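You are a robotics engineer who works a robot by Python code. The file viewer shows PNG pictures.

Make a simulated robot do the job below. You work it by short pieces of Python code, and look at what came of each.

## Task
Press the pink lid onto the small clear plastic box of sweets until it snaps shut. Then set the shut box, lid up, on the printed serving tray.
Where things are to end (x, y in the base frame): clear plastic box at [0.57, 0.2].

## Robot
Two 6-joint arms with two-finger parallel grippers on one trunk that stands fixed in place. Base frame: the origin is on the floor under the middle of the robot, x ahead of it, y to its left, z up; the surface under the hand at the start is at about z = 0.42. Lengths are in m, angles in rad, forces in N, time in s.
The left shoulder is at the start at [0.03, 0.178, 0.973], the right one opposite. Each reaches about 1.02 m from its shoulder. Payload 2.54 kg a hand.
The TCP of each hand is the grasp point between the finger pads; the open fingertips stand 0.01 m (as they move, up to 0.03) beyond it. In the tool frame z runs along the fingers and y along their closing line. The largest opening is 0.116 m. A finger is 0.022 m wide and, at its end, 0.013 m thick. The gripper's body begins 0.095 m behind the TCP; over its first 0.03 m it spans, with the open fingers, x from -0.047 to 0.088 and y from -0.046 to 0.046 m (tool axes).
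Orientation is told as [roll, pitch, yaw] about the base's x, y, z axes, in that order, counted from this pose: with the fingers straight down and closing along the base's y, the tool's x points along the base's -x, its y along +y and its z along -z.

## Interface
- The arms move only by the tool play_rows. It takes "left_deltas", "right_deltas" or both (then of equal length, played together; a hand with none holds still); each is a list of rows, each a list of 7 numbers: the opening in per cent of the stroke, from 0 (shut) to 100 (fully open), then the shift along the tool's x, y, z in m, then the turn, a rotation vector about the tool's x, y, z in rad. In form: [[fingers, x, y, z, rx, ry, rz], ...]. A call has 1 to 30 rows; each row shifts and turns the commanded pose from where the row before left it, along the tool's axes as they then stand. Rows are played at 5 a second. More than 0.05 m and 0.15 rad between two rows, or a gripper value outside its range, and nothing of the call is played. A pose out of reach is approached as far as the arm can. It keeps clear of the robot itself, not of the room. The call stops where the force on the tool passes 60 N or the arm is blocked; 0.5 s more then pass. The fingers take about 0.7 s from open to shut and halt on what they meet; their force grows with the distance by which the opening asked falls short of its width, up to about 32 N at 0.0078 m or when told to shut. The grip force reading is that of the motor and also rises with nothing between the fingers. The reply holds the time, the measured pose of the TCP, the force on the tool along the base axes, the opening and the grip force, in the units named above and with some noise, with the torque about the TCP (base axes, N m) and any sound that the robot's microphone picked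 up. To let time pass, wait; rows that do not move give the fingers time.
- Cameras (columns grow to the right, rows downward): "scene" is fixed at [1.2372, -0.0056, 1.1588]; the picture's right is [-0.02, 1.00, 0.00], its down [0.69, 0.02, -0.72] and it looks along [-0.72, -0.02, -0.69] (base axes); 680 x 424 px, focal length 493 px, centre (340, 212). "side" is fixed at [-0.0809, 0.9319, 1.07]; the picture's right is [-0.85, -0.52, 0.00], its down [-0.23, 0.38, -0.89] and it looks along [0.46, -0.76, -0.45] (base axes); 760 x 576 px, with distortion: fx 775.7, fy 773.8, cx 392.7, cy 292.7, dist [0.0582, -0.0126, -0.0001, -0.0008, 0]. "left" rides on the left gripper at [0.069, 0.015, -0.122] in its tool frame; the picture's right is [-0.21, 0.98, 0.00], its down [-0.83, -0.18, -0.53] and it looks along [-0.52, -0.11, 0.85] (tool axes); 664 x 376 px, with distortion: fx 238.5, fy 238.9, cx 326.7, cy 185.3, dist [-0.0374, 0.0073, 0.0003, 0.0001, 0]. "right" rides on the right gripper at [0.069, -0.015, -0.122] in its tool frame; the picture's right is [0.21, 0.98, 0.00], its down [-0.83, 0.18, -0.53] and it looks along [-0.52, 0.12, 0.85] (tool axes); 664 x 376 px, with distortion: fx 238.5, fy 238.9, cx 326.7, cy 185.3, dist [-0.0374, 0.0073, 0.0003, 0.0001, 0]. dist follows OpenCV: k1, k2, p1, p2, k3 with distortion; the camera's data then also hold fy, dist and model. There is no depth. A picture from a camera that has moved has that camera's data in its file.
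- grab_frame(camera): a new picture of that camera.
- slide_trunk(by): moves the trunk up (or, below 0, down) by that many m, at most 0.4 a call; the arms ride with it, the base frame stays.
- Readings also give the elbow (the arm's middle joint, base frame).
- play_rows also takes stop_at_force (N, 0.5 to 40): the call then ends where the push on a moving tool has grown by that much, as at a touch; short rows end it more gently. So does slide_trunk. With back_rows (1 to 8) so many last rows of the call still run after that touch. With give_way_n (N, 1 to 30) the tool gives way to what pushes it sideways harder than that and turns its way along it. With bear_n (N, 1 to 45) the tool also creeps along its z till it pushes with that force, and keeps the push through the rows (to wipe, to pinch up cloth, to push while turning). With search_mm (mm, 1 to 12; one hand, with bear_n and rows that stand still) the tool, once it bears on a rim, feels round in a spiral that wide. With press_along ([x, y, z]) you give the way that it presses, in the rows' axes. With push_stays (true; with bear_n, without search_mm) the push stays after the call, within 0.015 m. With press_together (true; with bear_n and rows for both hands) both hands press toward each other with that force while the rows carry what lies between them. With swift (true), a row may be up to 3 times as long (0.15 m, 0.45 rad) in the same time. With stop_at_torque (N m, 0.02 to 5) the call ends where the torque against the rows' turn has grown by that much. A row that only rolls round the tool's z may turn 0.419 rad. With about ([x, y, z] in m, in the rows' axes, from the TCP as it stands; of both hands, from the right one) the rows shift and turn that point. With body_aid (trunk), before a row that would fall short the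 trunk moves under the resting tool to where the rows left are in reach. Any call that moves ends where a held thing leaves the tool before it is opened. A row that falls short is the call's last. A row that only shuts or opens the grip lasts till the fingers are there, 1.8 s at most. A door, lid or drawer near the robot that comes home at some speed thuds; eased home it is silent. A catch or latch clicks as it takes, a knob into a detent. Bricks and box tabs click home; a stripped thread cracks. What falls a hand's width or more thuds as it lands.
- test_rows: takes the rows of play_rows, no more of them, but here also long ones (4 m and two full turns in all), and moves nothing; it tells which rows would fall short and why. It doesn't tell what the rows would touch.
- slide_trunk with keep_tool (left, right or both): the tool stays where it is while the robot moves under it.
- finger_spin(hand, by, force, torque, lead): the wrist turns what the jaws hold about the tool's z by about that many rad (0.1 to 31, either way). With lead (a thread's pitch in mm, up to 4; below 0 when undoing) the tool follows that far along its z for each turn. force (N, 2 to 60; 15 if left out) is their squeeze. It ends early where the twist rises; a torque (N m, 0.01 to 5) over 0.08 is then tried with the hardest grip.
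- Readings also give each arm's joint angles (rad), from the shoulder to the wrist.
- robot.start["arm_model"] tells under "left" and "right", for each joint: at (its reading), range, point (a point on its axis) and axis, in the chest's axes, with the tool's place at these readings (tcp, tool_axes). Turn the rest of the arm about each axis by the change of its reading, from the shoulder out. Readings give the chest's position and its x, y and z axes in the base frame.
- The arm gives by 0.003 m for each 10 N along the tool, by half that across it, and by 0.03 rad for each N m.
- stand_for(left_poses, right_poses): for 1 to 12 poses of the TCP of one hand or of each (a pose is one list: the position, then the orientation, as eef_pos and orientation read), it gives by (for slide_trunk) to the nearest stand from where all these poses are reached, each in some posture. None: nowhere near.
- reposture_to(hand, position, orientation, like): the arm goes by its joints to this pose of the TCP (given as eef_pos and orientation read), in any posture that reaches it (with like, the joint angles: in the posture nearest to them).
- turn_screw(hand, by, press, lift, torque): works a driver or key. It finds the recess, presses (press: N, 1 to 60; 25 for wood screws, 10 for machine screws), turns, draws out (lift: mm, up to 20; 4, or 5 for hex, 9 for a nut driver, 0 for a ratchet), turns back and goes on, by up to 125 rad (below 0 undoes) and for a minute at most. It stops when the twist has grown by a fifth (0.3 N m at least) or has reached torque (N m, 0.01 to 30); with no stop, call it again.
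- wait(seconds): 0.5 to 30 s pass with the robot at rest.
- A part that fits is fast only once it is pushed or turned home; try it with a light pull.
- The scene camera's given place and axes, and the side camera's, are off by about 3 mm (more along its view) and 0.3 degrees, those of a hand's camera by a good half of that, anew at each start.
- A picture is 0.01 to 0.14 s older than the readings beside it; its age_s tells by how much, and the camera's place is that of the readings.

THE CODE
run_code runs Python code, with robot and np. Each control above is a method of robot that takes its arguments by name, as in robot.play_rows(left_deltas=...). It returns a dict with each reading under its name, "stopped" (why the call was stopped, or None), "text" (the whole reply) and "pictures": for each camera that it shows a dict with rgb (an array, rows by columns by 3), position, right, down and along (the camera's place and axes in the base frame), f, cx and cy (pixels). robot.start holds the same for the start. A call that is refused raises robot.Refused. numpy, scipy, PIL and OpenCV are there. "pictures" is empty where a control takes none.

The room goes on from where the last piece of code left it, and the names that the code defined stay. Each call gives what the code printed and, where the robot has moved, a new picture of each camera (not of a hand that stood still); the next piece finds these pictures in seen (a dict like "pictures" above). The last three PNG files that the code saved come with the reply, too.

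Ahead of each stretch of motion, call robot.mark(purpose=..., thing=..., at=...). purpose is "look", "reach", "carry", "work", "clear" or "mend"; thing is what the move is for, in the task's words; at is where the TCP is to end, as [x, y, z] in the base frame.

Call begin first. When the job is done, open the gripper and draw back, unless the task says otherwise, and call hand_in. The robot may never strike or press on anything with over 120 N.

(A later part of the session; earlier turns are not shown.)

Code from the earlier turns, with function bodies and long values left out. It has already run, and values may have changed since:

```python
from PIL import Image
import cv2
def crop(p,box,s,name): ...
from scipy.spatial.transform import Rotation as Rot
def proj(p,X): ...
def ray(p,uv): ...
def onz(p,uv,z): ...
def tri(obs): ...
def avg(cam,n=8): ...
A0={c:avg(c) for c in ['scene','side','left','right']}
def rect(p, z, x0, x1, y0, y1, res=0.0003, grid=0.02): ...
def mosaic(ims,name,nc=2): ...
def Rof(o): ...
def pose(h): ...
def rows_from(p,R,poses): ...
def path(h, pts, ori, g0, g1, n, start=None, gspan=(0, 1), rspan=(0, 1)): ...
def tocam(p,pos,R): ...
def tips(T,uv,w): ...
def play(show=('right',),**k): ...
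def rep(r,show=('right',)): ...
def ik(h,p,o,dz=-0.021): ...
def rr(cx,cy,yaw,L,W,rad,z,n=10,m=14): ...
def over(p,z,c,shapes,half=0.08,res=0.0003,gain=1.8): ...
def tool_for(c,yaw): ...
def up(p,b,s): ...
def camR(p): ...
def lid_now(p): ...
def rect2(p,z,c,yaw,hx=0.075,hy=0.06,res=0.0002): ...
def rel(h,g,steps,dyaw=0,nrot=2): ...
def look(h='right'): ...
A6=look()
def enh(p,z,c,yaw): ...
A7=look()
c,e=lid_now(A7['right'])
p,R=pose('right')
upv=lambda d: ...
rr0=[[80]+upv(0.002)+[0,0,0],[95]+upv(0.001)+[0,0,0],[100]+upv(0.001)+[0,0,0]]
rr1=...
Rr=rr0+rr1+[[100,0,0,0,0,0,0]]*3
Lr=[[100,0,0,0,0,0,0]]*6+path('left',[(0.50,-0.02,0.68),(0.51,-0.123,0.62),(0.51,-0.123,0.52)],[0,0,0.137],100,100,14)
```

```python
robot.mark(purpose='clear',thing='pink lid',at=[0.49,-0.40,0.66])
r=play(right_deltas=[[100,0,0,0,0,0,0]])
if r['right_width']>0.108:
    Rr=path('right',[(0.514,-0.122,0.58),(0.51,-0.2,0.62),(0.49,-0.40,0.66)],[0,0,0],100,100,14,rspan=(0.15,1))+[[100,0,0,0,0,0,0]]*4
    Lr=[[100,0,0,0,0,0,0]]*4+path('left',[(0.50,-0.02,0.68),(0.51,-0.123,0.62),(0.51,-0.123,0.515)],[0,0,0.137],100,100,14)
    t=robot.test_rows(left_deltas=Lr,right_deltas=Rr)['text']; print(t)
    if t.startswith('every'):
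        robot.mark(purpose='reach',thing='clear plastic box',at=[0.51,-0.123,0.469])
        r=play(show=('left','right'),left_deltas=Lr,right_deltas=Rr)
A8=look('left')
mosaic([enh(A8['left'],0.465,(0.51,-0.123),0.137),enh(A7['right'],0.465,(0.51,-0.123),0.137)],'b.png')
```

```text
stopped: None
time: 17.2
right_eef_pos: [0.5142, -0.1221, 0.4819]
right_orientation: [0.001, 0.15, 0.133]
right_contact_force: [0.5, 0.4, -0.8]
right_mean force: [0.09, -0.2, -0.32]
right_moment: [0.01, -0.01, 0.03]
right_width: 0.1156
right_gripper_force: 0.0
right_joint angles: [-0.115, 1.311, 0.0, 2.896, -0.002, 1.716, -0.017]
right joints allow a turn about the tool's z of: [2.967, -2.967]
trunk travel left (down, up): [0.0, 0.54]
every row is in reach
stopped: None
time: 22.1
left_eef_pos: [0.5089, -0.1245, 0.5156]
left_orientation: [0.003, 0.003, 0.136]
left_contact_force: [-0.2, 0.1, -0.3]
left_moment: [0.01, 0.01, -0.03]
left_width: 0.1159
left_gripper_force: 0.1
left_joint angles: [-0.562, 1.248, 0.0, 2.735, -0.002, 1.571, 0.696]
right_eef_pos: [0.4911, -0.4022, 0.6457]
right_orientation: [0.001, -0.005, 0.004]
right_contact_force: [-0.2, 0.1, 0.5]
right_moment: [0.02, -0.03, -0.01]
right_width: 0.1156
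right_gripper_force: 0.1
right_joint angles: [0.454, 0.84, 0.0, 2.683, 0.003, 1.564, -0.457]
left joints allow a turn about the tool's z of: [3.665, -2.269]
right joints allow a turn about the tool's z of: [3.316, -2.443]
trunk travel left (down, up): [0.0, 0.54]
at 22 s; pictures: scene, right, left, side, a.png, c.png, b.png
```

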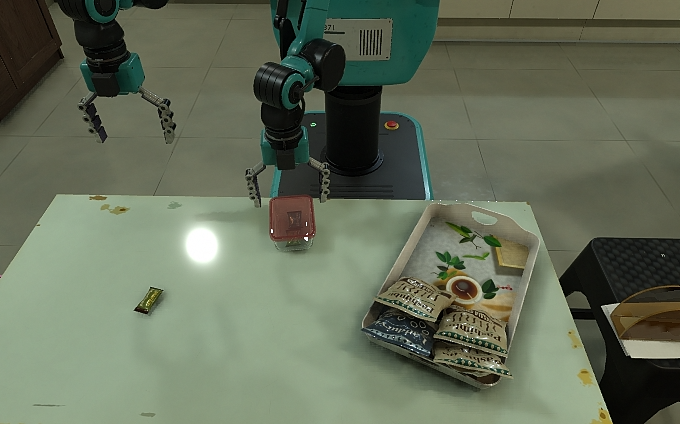

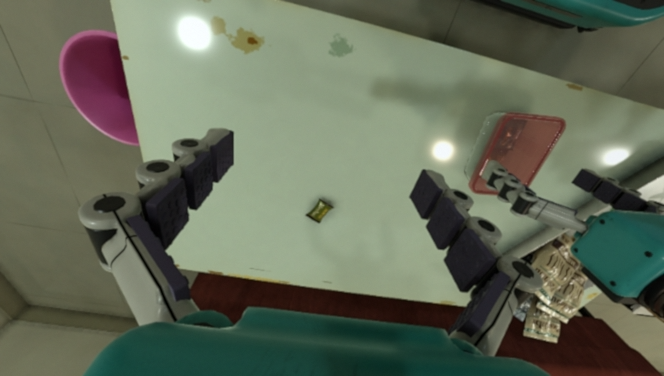

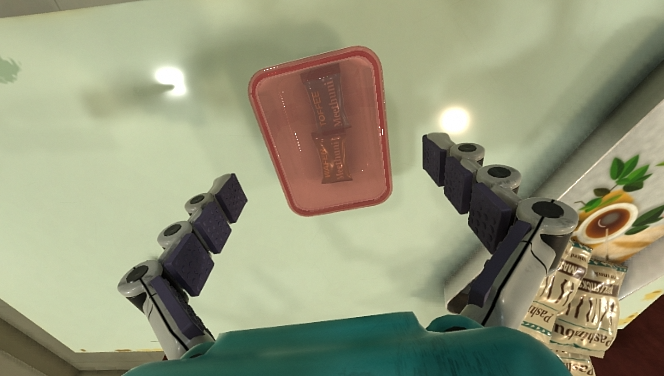

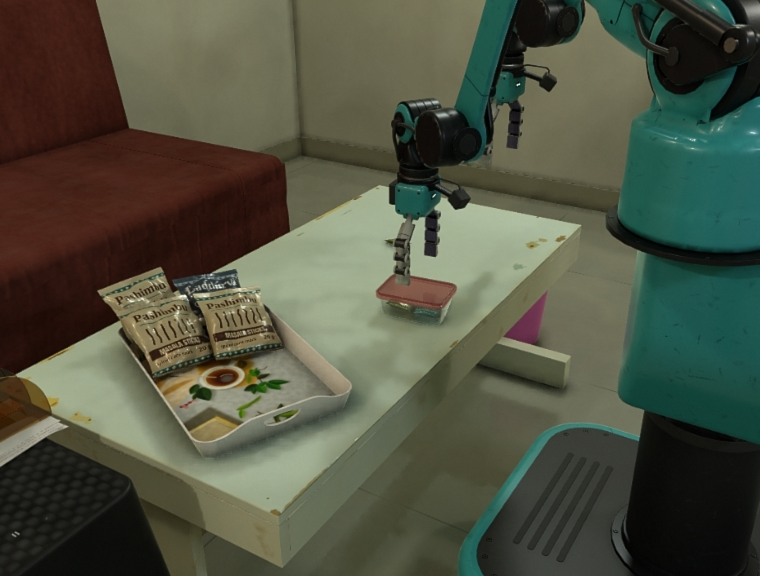

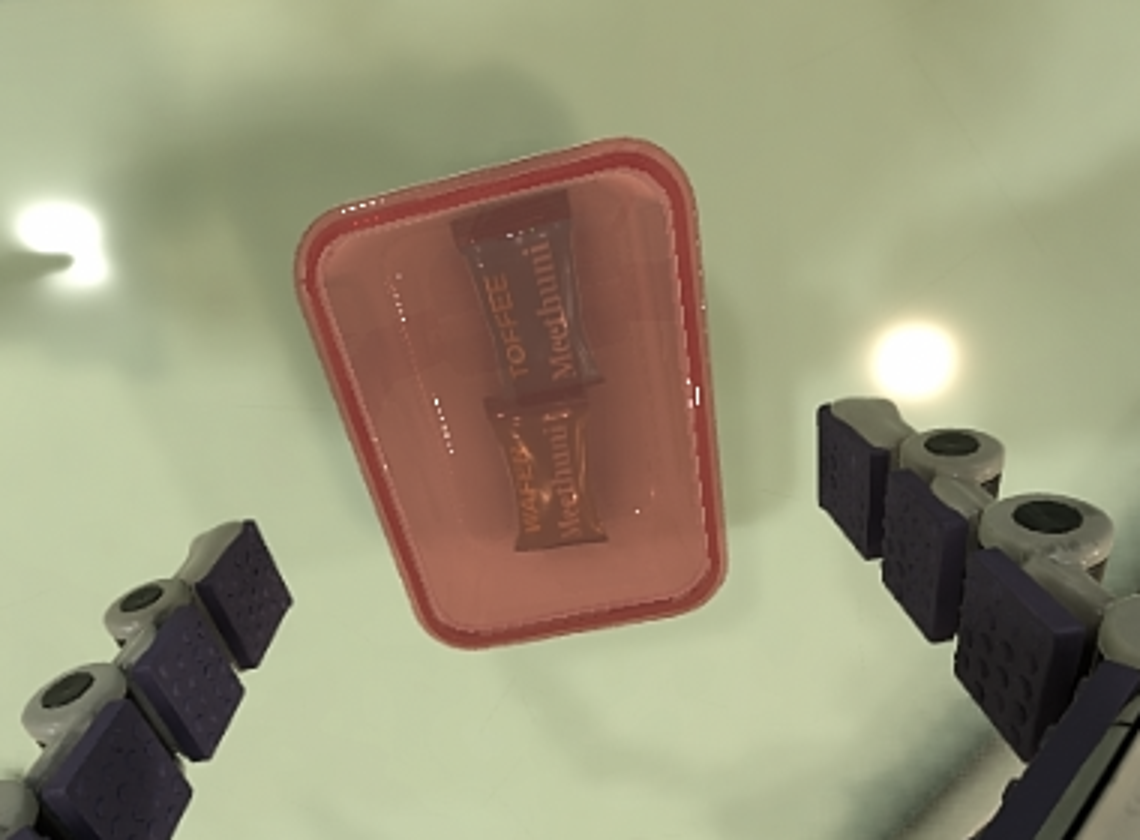

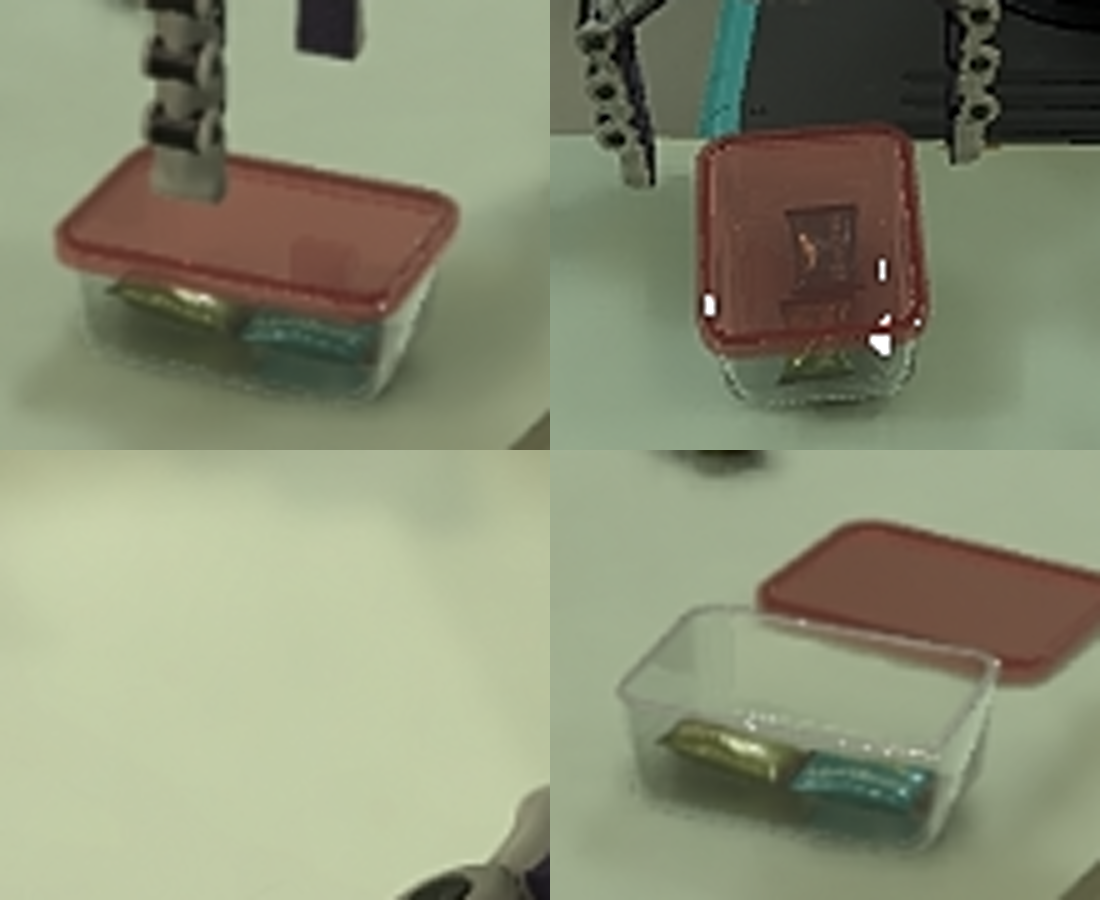

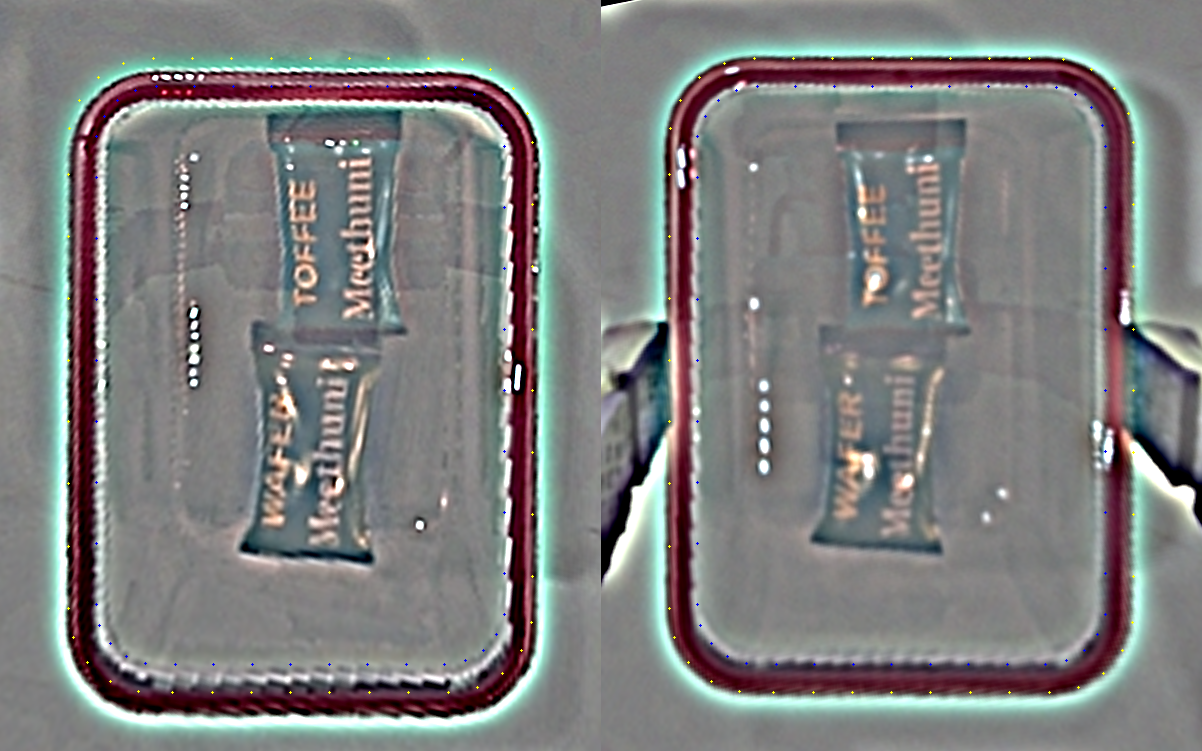

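```python
rows=path('left',[(0.511,-0.1228,0.468)],[0,0,0.133],100,90,6)
t=robot.test_rows(left_deltas=rows)['text']; print(t)
assert t.startswith('every')
r=play(show=('left',),left_deltas=rows)
r=play(show=('left',),left_deltas=[[74,0,0,0,0,0,0]])
pL,RL=pose('left')
if r['left_gripper_force']>12 and 0.088<r['left_width']<0.096:
    robot.mark(purpose='carry',thing='clear plastic box',at=[0.571,0.202,0.47])
    r=play(show=('left',),left_deltas=rel('left',74,[(0,0,0.004),(0,0,0.007),(0,0,0.007)]))
A9=look('left')
```

```text
every row is in reach
stopped: None
time: 24.5
left_eef_pos: [0.5122, -0.1215, 0.4684]
left_orientation: [-0.004, -0.005, 0.135]
left_contact_force: [0.3, -0.4, -0.2]
left_moment: [0.0, 0.02, 0.0]
left_width: 0.106
left_gripper_force: 0.1
left_joint angles: [-0.557, 1.374, 0.0, 2.775, 0.0, 1.562, 0.691]
left joints allow a turn about the tool's z of: [3.665, -2.269]
trunk travel left (down, up): [0.0, 0.54]
stopped: None
time: 25.8
left_eef_pos: [0.5108, -0.123, 0.4692]
left_orientation: [-0.004, -0.002, 0.134]
left_contact_force: [0.4, -1.1, 3.1]
left_mean force: [-0.13, -0.11, 1.16]
left_moment: [-0.03, -0.02, -0.01]
left_width: 0.092
left_gripper_force: 19.1
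left_joint angles: [-0.557, 1.372, 0.0, 2.775, 0.002, 1.562, 0.691]
left joints allow a turn about the tool's z of: [3.665, -2.269]
trunk travel left (down, up): [0.0, 0.54]
stopped: None
time: 27.0
left_eef_pos: [0.5111, -0.1218, 0.4875]
left_orientation: [-0.004, -0.001, 0.133]
left_contact_force: [-0.8, -0.1, -1.1]
left_moment: [0.02, -0.01, -0.02]
left_width: 0.092
left_gripper_force: 19.4
left_joint angles: [-0.557, 1.323, 0.0, 2.765, 0.002, 1.564, 0.691]
left joints allow a turn about the tool's z of: [3.665, -2.269]
trunk travel left (down, up): [0.0, 0.54]
at 27 s; pictures: scene, left, side, a.png, c.png
```

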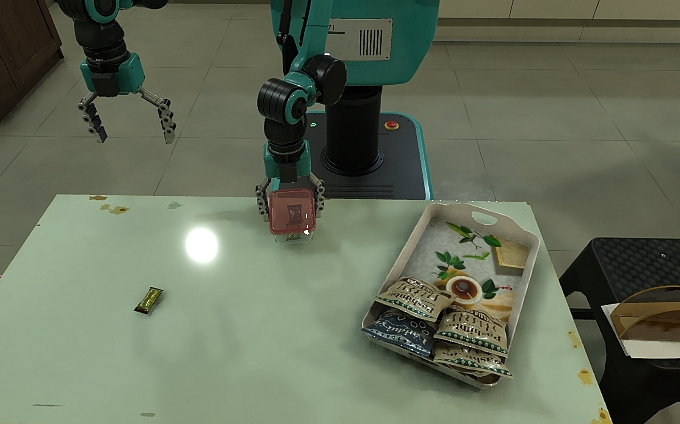

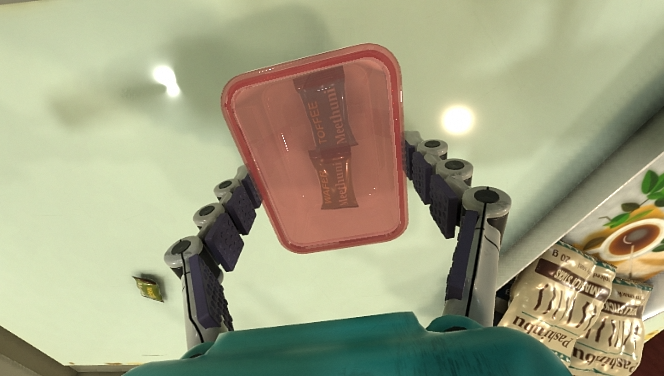

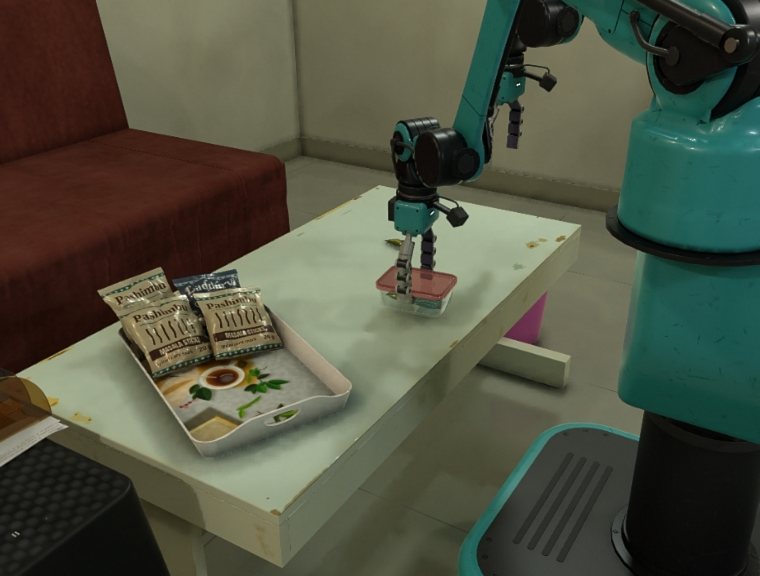

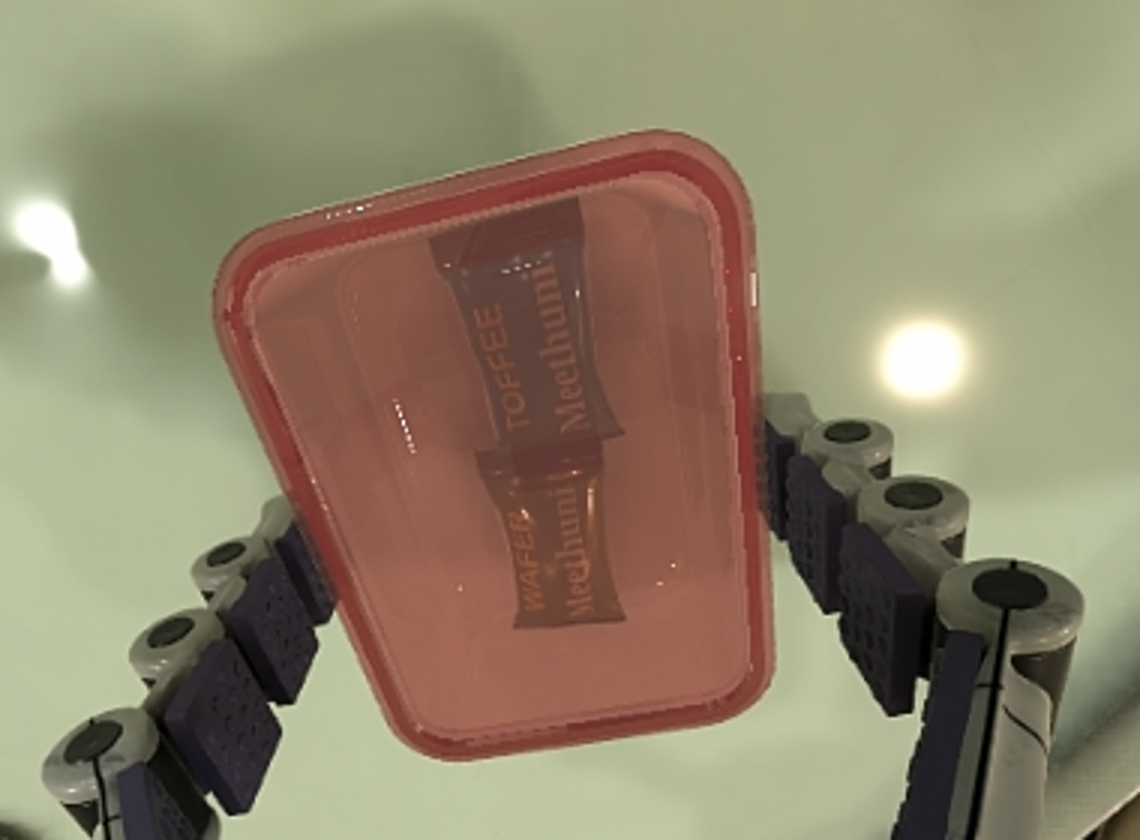

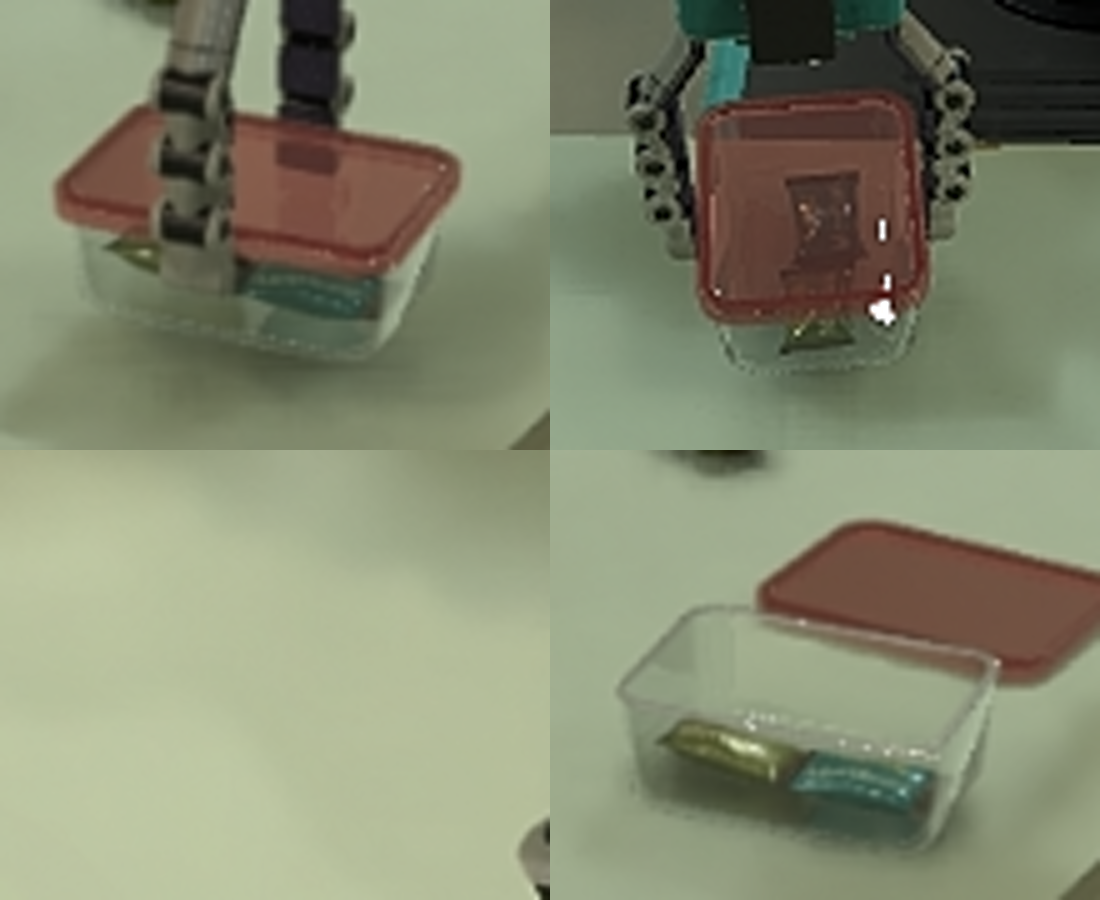

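```python
ims=[]
for z in (0.423,0.475):
  for c in ['scene','side','left']:
    im=rect(A0[c],z,0.42,0.78,0.02,0.40,res=0.001,grid=0.05)[:360,:380].copy()
    for S,col in ((rr(0.571,0.202,-0.37,0.127,0.093,0.017,z)[0],(255,0,255)),(rr(0.571,0.202,-0.37,0.026,0.15,0.002,z)[0],(255,0,0))):
        cv2.polylines(im,[np.round(np.c_[(S[:,1]-0.02)/0.001,(S[:,0]-0.42)/0.001]).astype(np.int32)],True,col,1)
    ims.append(im)
mosaic(ims,'a.png',3)
rows=path('left',[(0.512,-0.12,0.57),(0.525,-0.02,0.59),(0.565,0.2,0.62),(0.571,0.204,0.60),(0.571,0.202,0.53)],[-0.002,-0.002,-0.37],74,74,17,rspan=(0.05,0.85))
print(robot.test_rows(left_deltas=rows+[[74,0,0,0.065,0,0,0]])['text'])
p,R=pose('left')
for w in rows:
    p=p+R@np.array(w[1:4]); R=R@Rot.from_rotvec(w[4:]).as_matrix(); print(p)
```

```text
every row is in reach
[ 0.5113 -0.1211  0.4963]
[ 0.5118 -0.1178  0.5099]
[ 0.5132 -0.1087  0.5264]
[ 0.5158 -0.092   0.5427]
[ 0.5195 -0.0688  0.5568]
[ 0.5241 -0.0407  0.5684]
[ 0.5293 -0.0095  0.5779]
[0.5351 0.0237 0.5854]
[0.5411 0.0577 0.591 ]
[0.5473 0.0915 0.5946]
[0.5534 0.124  0.5957]
[0.5594 0.154  0.5936]
[0.5649 0.1798 0.5863]
[0.569  0.1966 0.5709]
[0.5706 0.2017 0.5528]
[0.571  0.2022 0.5388]
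[0.571 0.202 0.53 ]
at 27 s; pictures: scene, side, a.png
```

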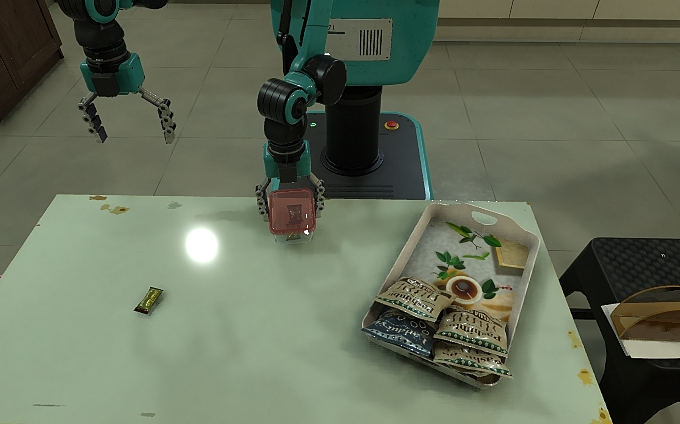

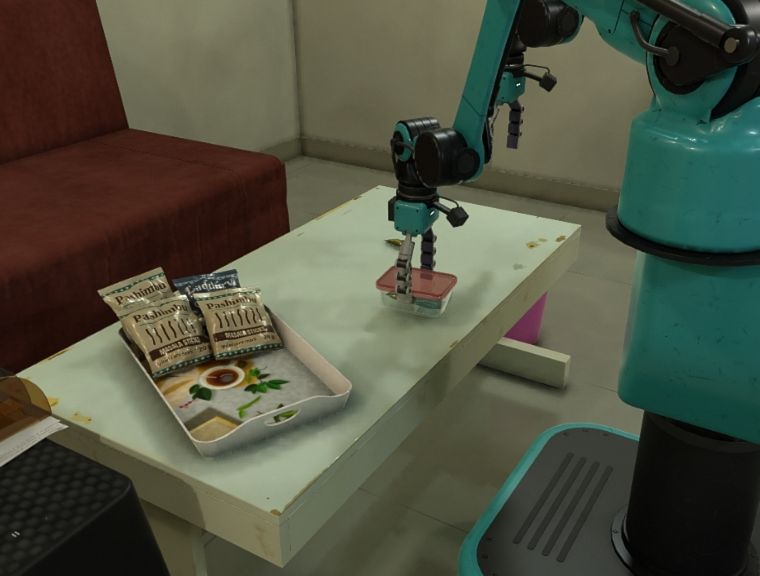

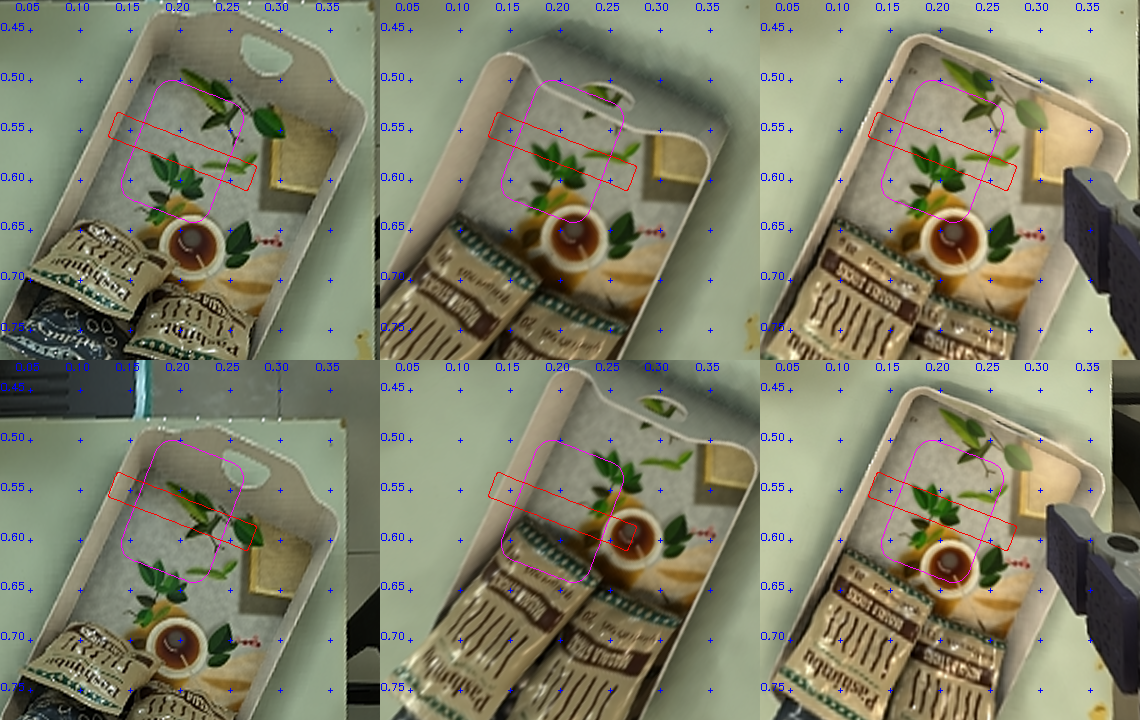

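```python
rows=path('left',[(0.512,-0.12,0.55),(0.525,-0.02,0.56),(0.565,0.2,0.60),(0.570,0.203,0.58),(0.570,0.2005,0.481)],[-0.003,-0.001,-0.37],74,74,17,rspan=(0.05,0.8))
t=robot.test_rows(left_deltas=rows+[[74,0,0,0.018,0,0,0]])['text']; print(t); assert t.startswith('every')
robot.mark(purpose='carry',thing='clear plastic box',at=[0.570,0.2005,0.471])
r=play(show=('left',),left_deltas=rows)
p,R=pose('left')
if r['stopped'] is None and np.linalg.norm(p-[0.57,0.2005,0.481])<0.005:
    r=play(show=('left',),left_deltas=rel('left',74,[(0,0,-0.003),(0,0,-0.002)]+[(0,0,-0.0013)]*10),stop_at_force=4)
A10={c:avg(c) for c in ['side','left','scene']}
mosaic([up(A10['side'],(200,300,370,450),4),up(A10['scene'],(380,170,550,320),4)],'c.png')
```

```text
every row is in reach
stopped: None
time: 31.2
left_eef_pos: [0.57, 0.2, 0.483]
left_orientation: [-0.002, -0.003, -0.371]
left_contact_force: [-0.3, -0.4, -0.6]
left_moment: [-0.03, -0.02, 0.01]
left_width: 0.092
left_gripper_force: 18.7
left_joint angles: [0.044, 1.314, 0.0, 2.845, 0.003, 1.567, -0.415]
left joints allow a turn about the tool's z of: [2.443, -3.316]
trunk travel left (down, up): [0.0, 0.54]
stopped: stopped in row 7 (left hand): the force on the tool changed by as much as was asked; the commanded pose now lies on the row's line, as far along as the tool got
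time: 33.2
left_eef_pos: [0.5725, 0.2005, 0.4742]
left_orientation: [-0.002, -0.003, -0.371]
left_contact_force: [-0.6, -0.6, -0.1]
left_moment: [-0.01, -0.01, 0.0]
left_width: 0.092
left_gripper_force: 19.3
left_joint angles: [0.044, 1.337, 0.0, 2.847, 0.003, 1.567, -0.415]
left joints allow a turn about the tool's z of: [2.443, -3.316]
trunk travel left (down, up): [0.0, 0.54]
stopped in row 7 (left hand): the force on the tool changed by as much as was asked; the commanded pose now lies on the row's line, as far along as the tool got
at 33 s; pictures: scene, left, side, c.png
```

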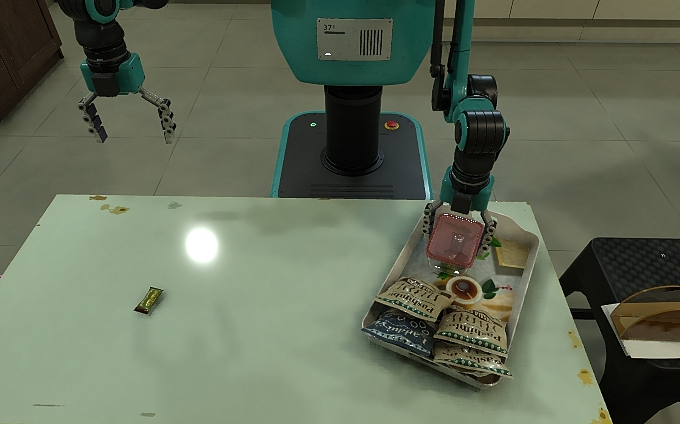

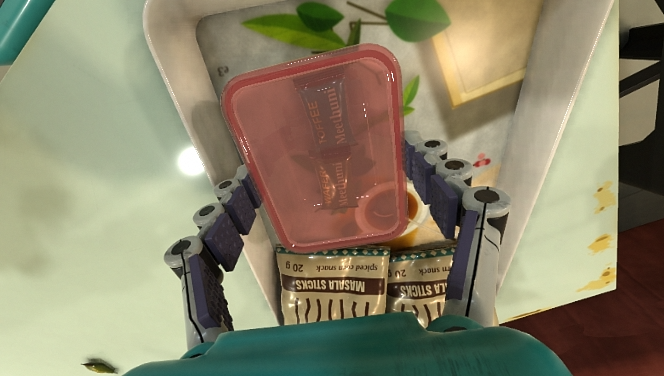

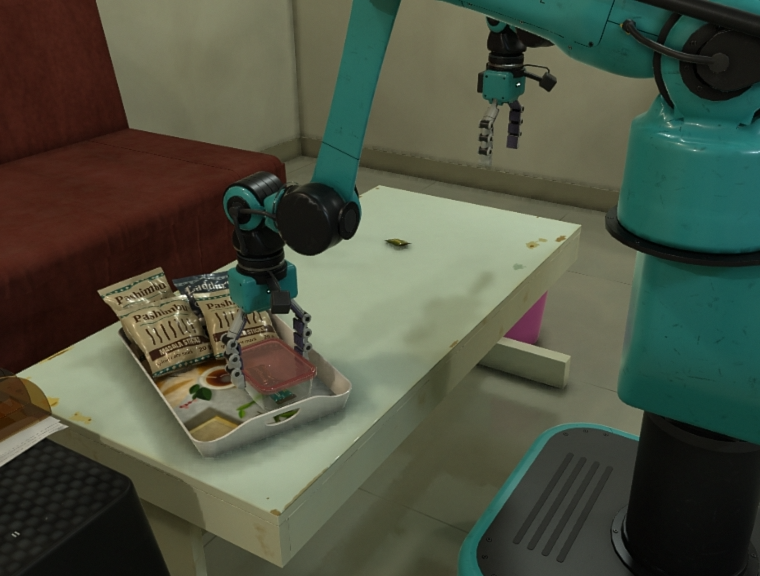

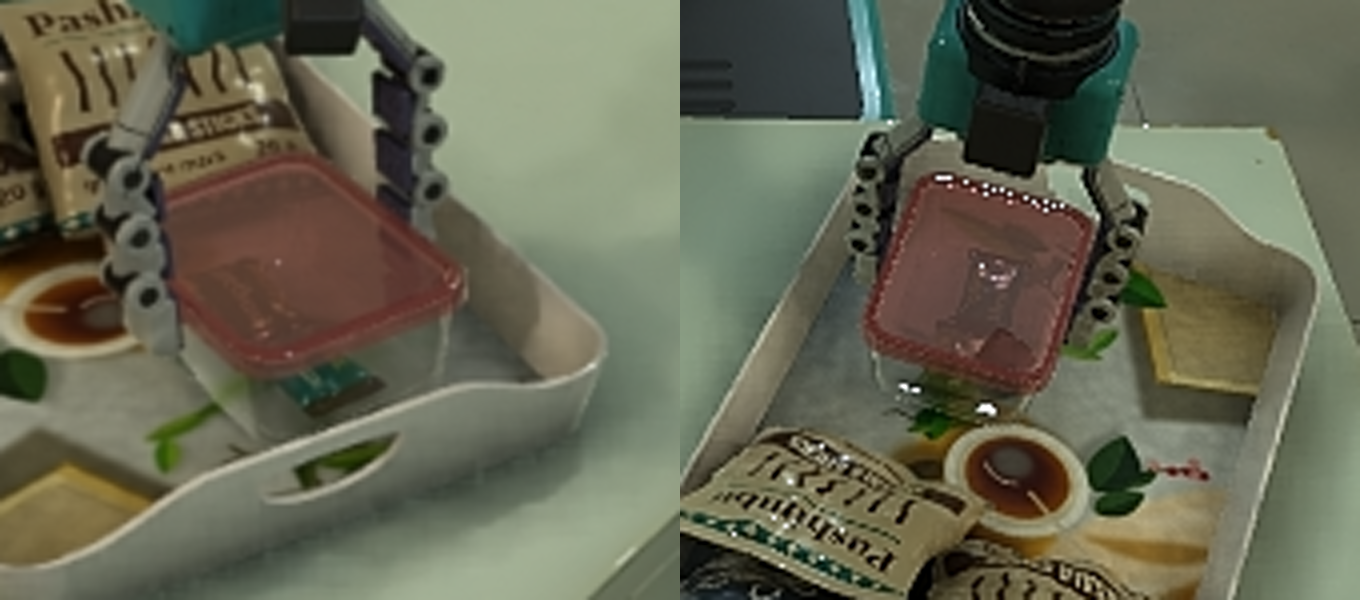

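```python
robot.mark(purpose='clear',thing='clear plastic box',at=[0.52,0.2,0.64])
r=play(show=('left',),left_deltas=[[92,0,0,0,0,0,0]])
p,R=pose('left')
rows=path('left',[(p[0],p[1],0.56),(p[0],p[1],0.60),(0.52,0.2,0.64)],[0,0,-0.37],92,100,9,gspan=(0.4,0.9))
t=robot.test_rows(left_deltas=rows)['text']; print(t)
if r['left_width']>0.102 and t.startswith('every'): r=play(show=('left',),left_deltas=rows)
A11={c:avg(c) for c in ['side','left','scene']}
mosaic([up(A11['side'],(200,300,370,450),4),up(A11['scene'],(380,170,550,320),4)],'c.png')
mosaic([enh(A11[c],0.469,(0.57,0.2),-0.37) for c in ('left','side')],'b.png')
Image.fromarray(np.clip(np.abs(A11['scene']['rgb']-A0['scene']['rgb'])*3,0,255).astype(np.uint8)).save('a.png')
```

```text
stopped: None
time: 33.9
left_eef_pos: [0.57, 0.1997, 0.4736]
left_orientation: [-0.001, -0.002, -0.371]
left_contact_force: [-0.7, 1.2, 0.3]
left_mean force: [-0.04, 0.12, 0.08]
left_moment: [0.02, 0.02, -0.01]
left_width: 0.1073
left_gripper_force: 0.0
left_joint angles: [0.044, 1.337, 0.0, 2.848, 0.003, 1.569, -0.414]
left joints allow a turn about the tool's z of: [2.443, -3.316]
trunk travel left (down, up): [0.0, 0.54]
every row is in reach
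stopped: None
time: 36.5
left_eef_pos: [0.5201, 0.2013, 0.6398]
left_orientation: [-0.002, 0.005, -0.372]
left_contact_force: [0.1, 0.4, 0.2]
left_moment: [-0.01, 0.03, -0.01]
left_width: 0.1159
left_gripper_force: 0.1
left_joint angles: [0.051, 0.84, 0.0, 2.745, 0.002, 1.571, -0.422]
left joints allow a turn about the tool's z of: [2.443, -3.316]
trunk travel left (down, up): [0.0, 0.54]
at 37 s; pictures: scene, left, side, c.png, b.png, a.png
```

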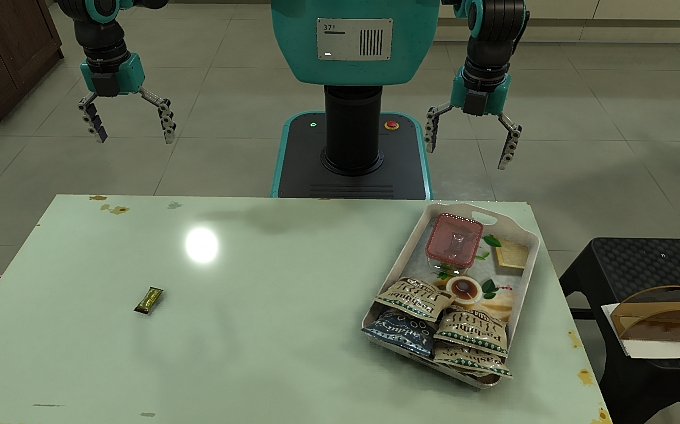

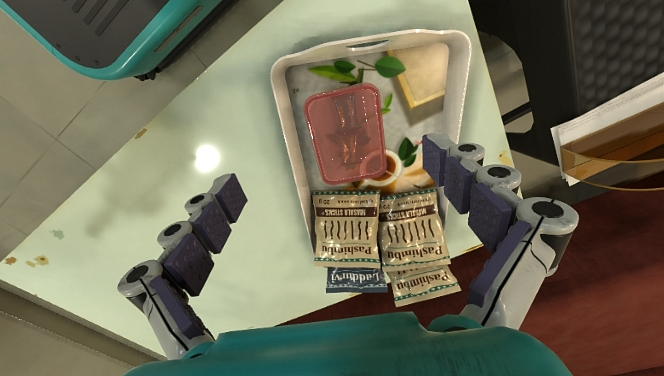

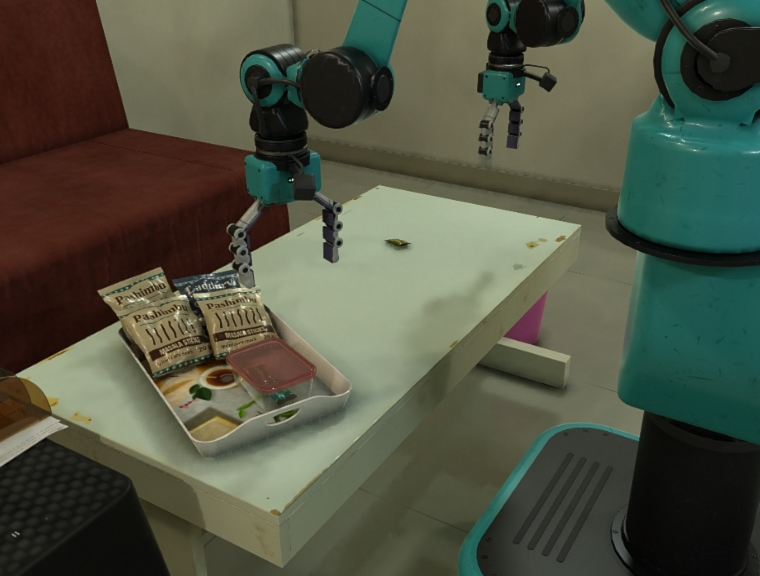

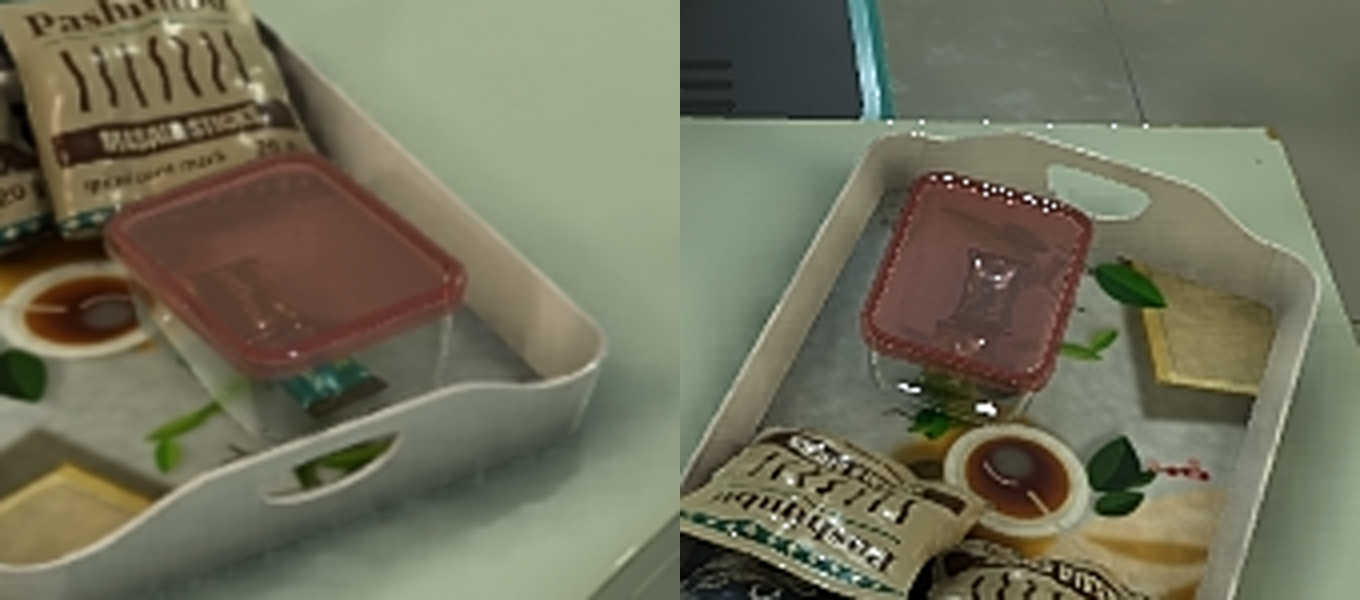

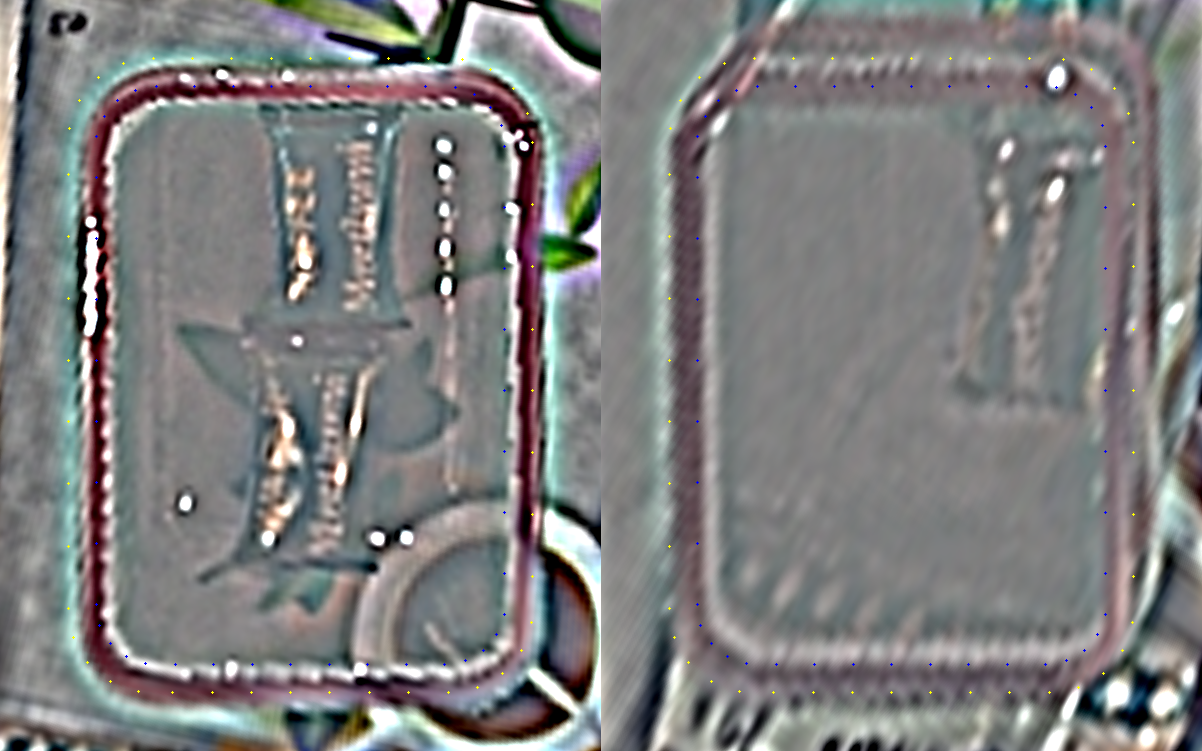

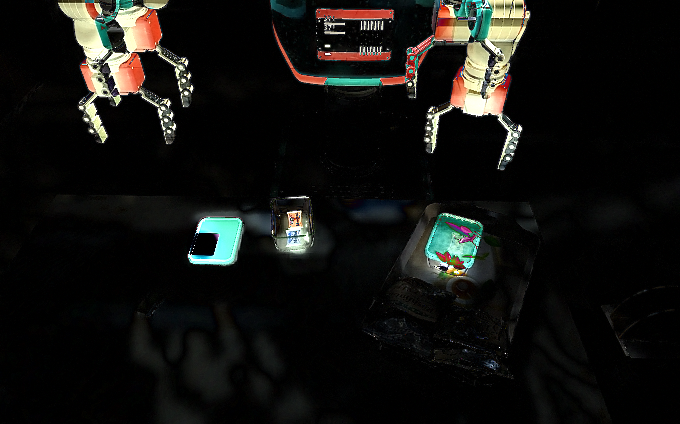

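Request:
hand_in()

```text
Handed in.
```

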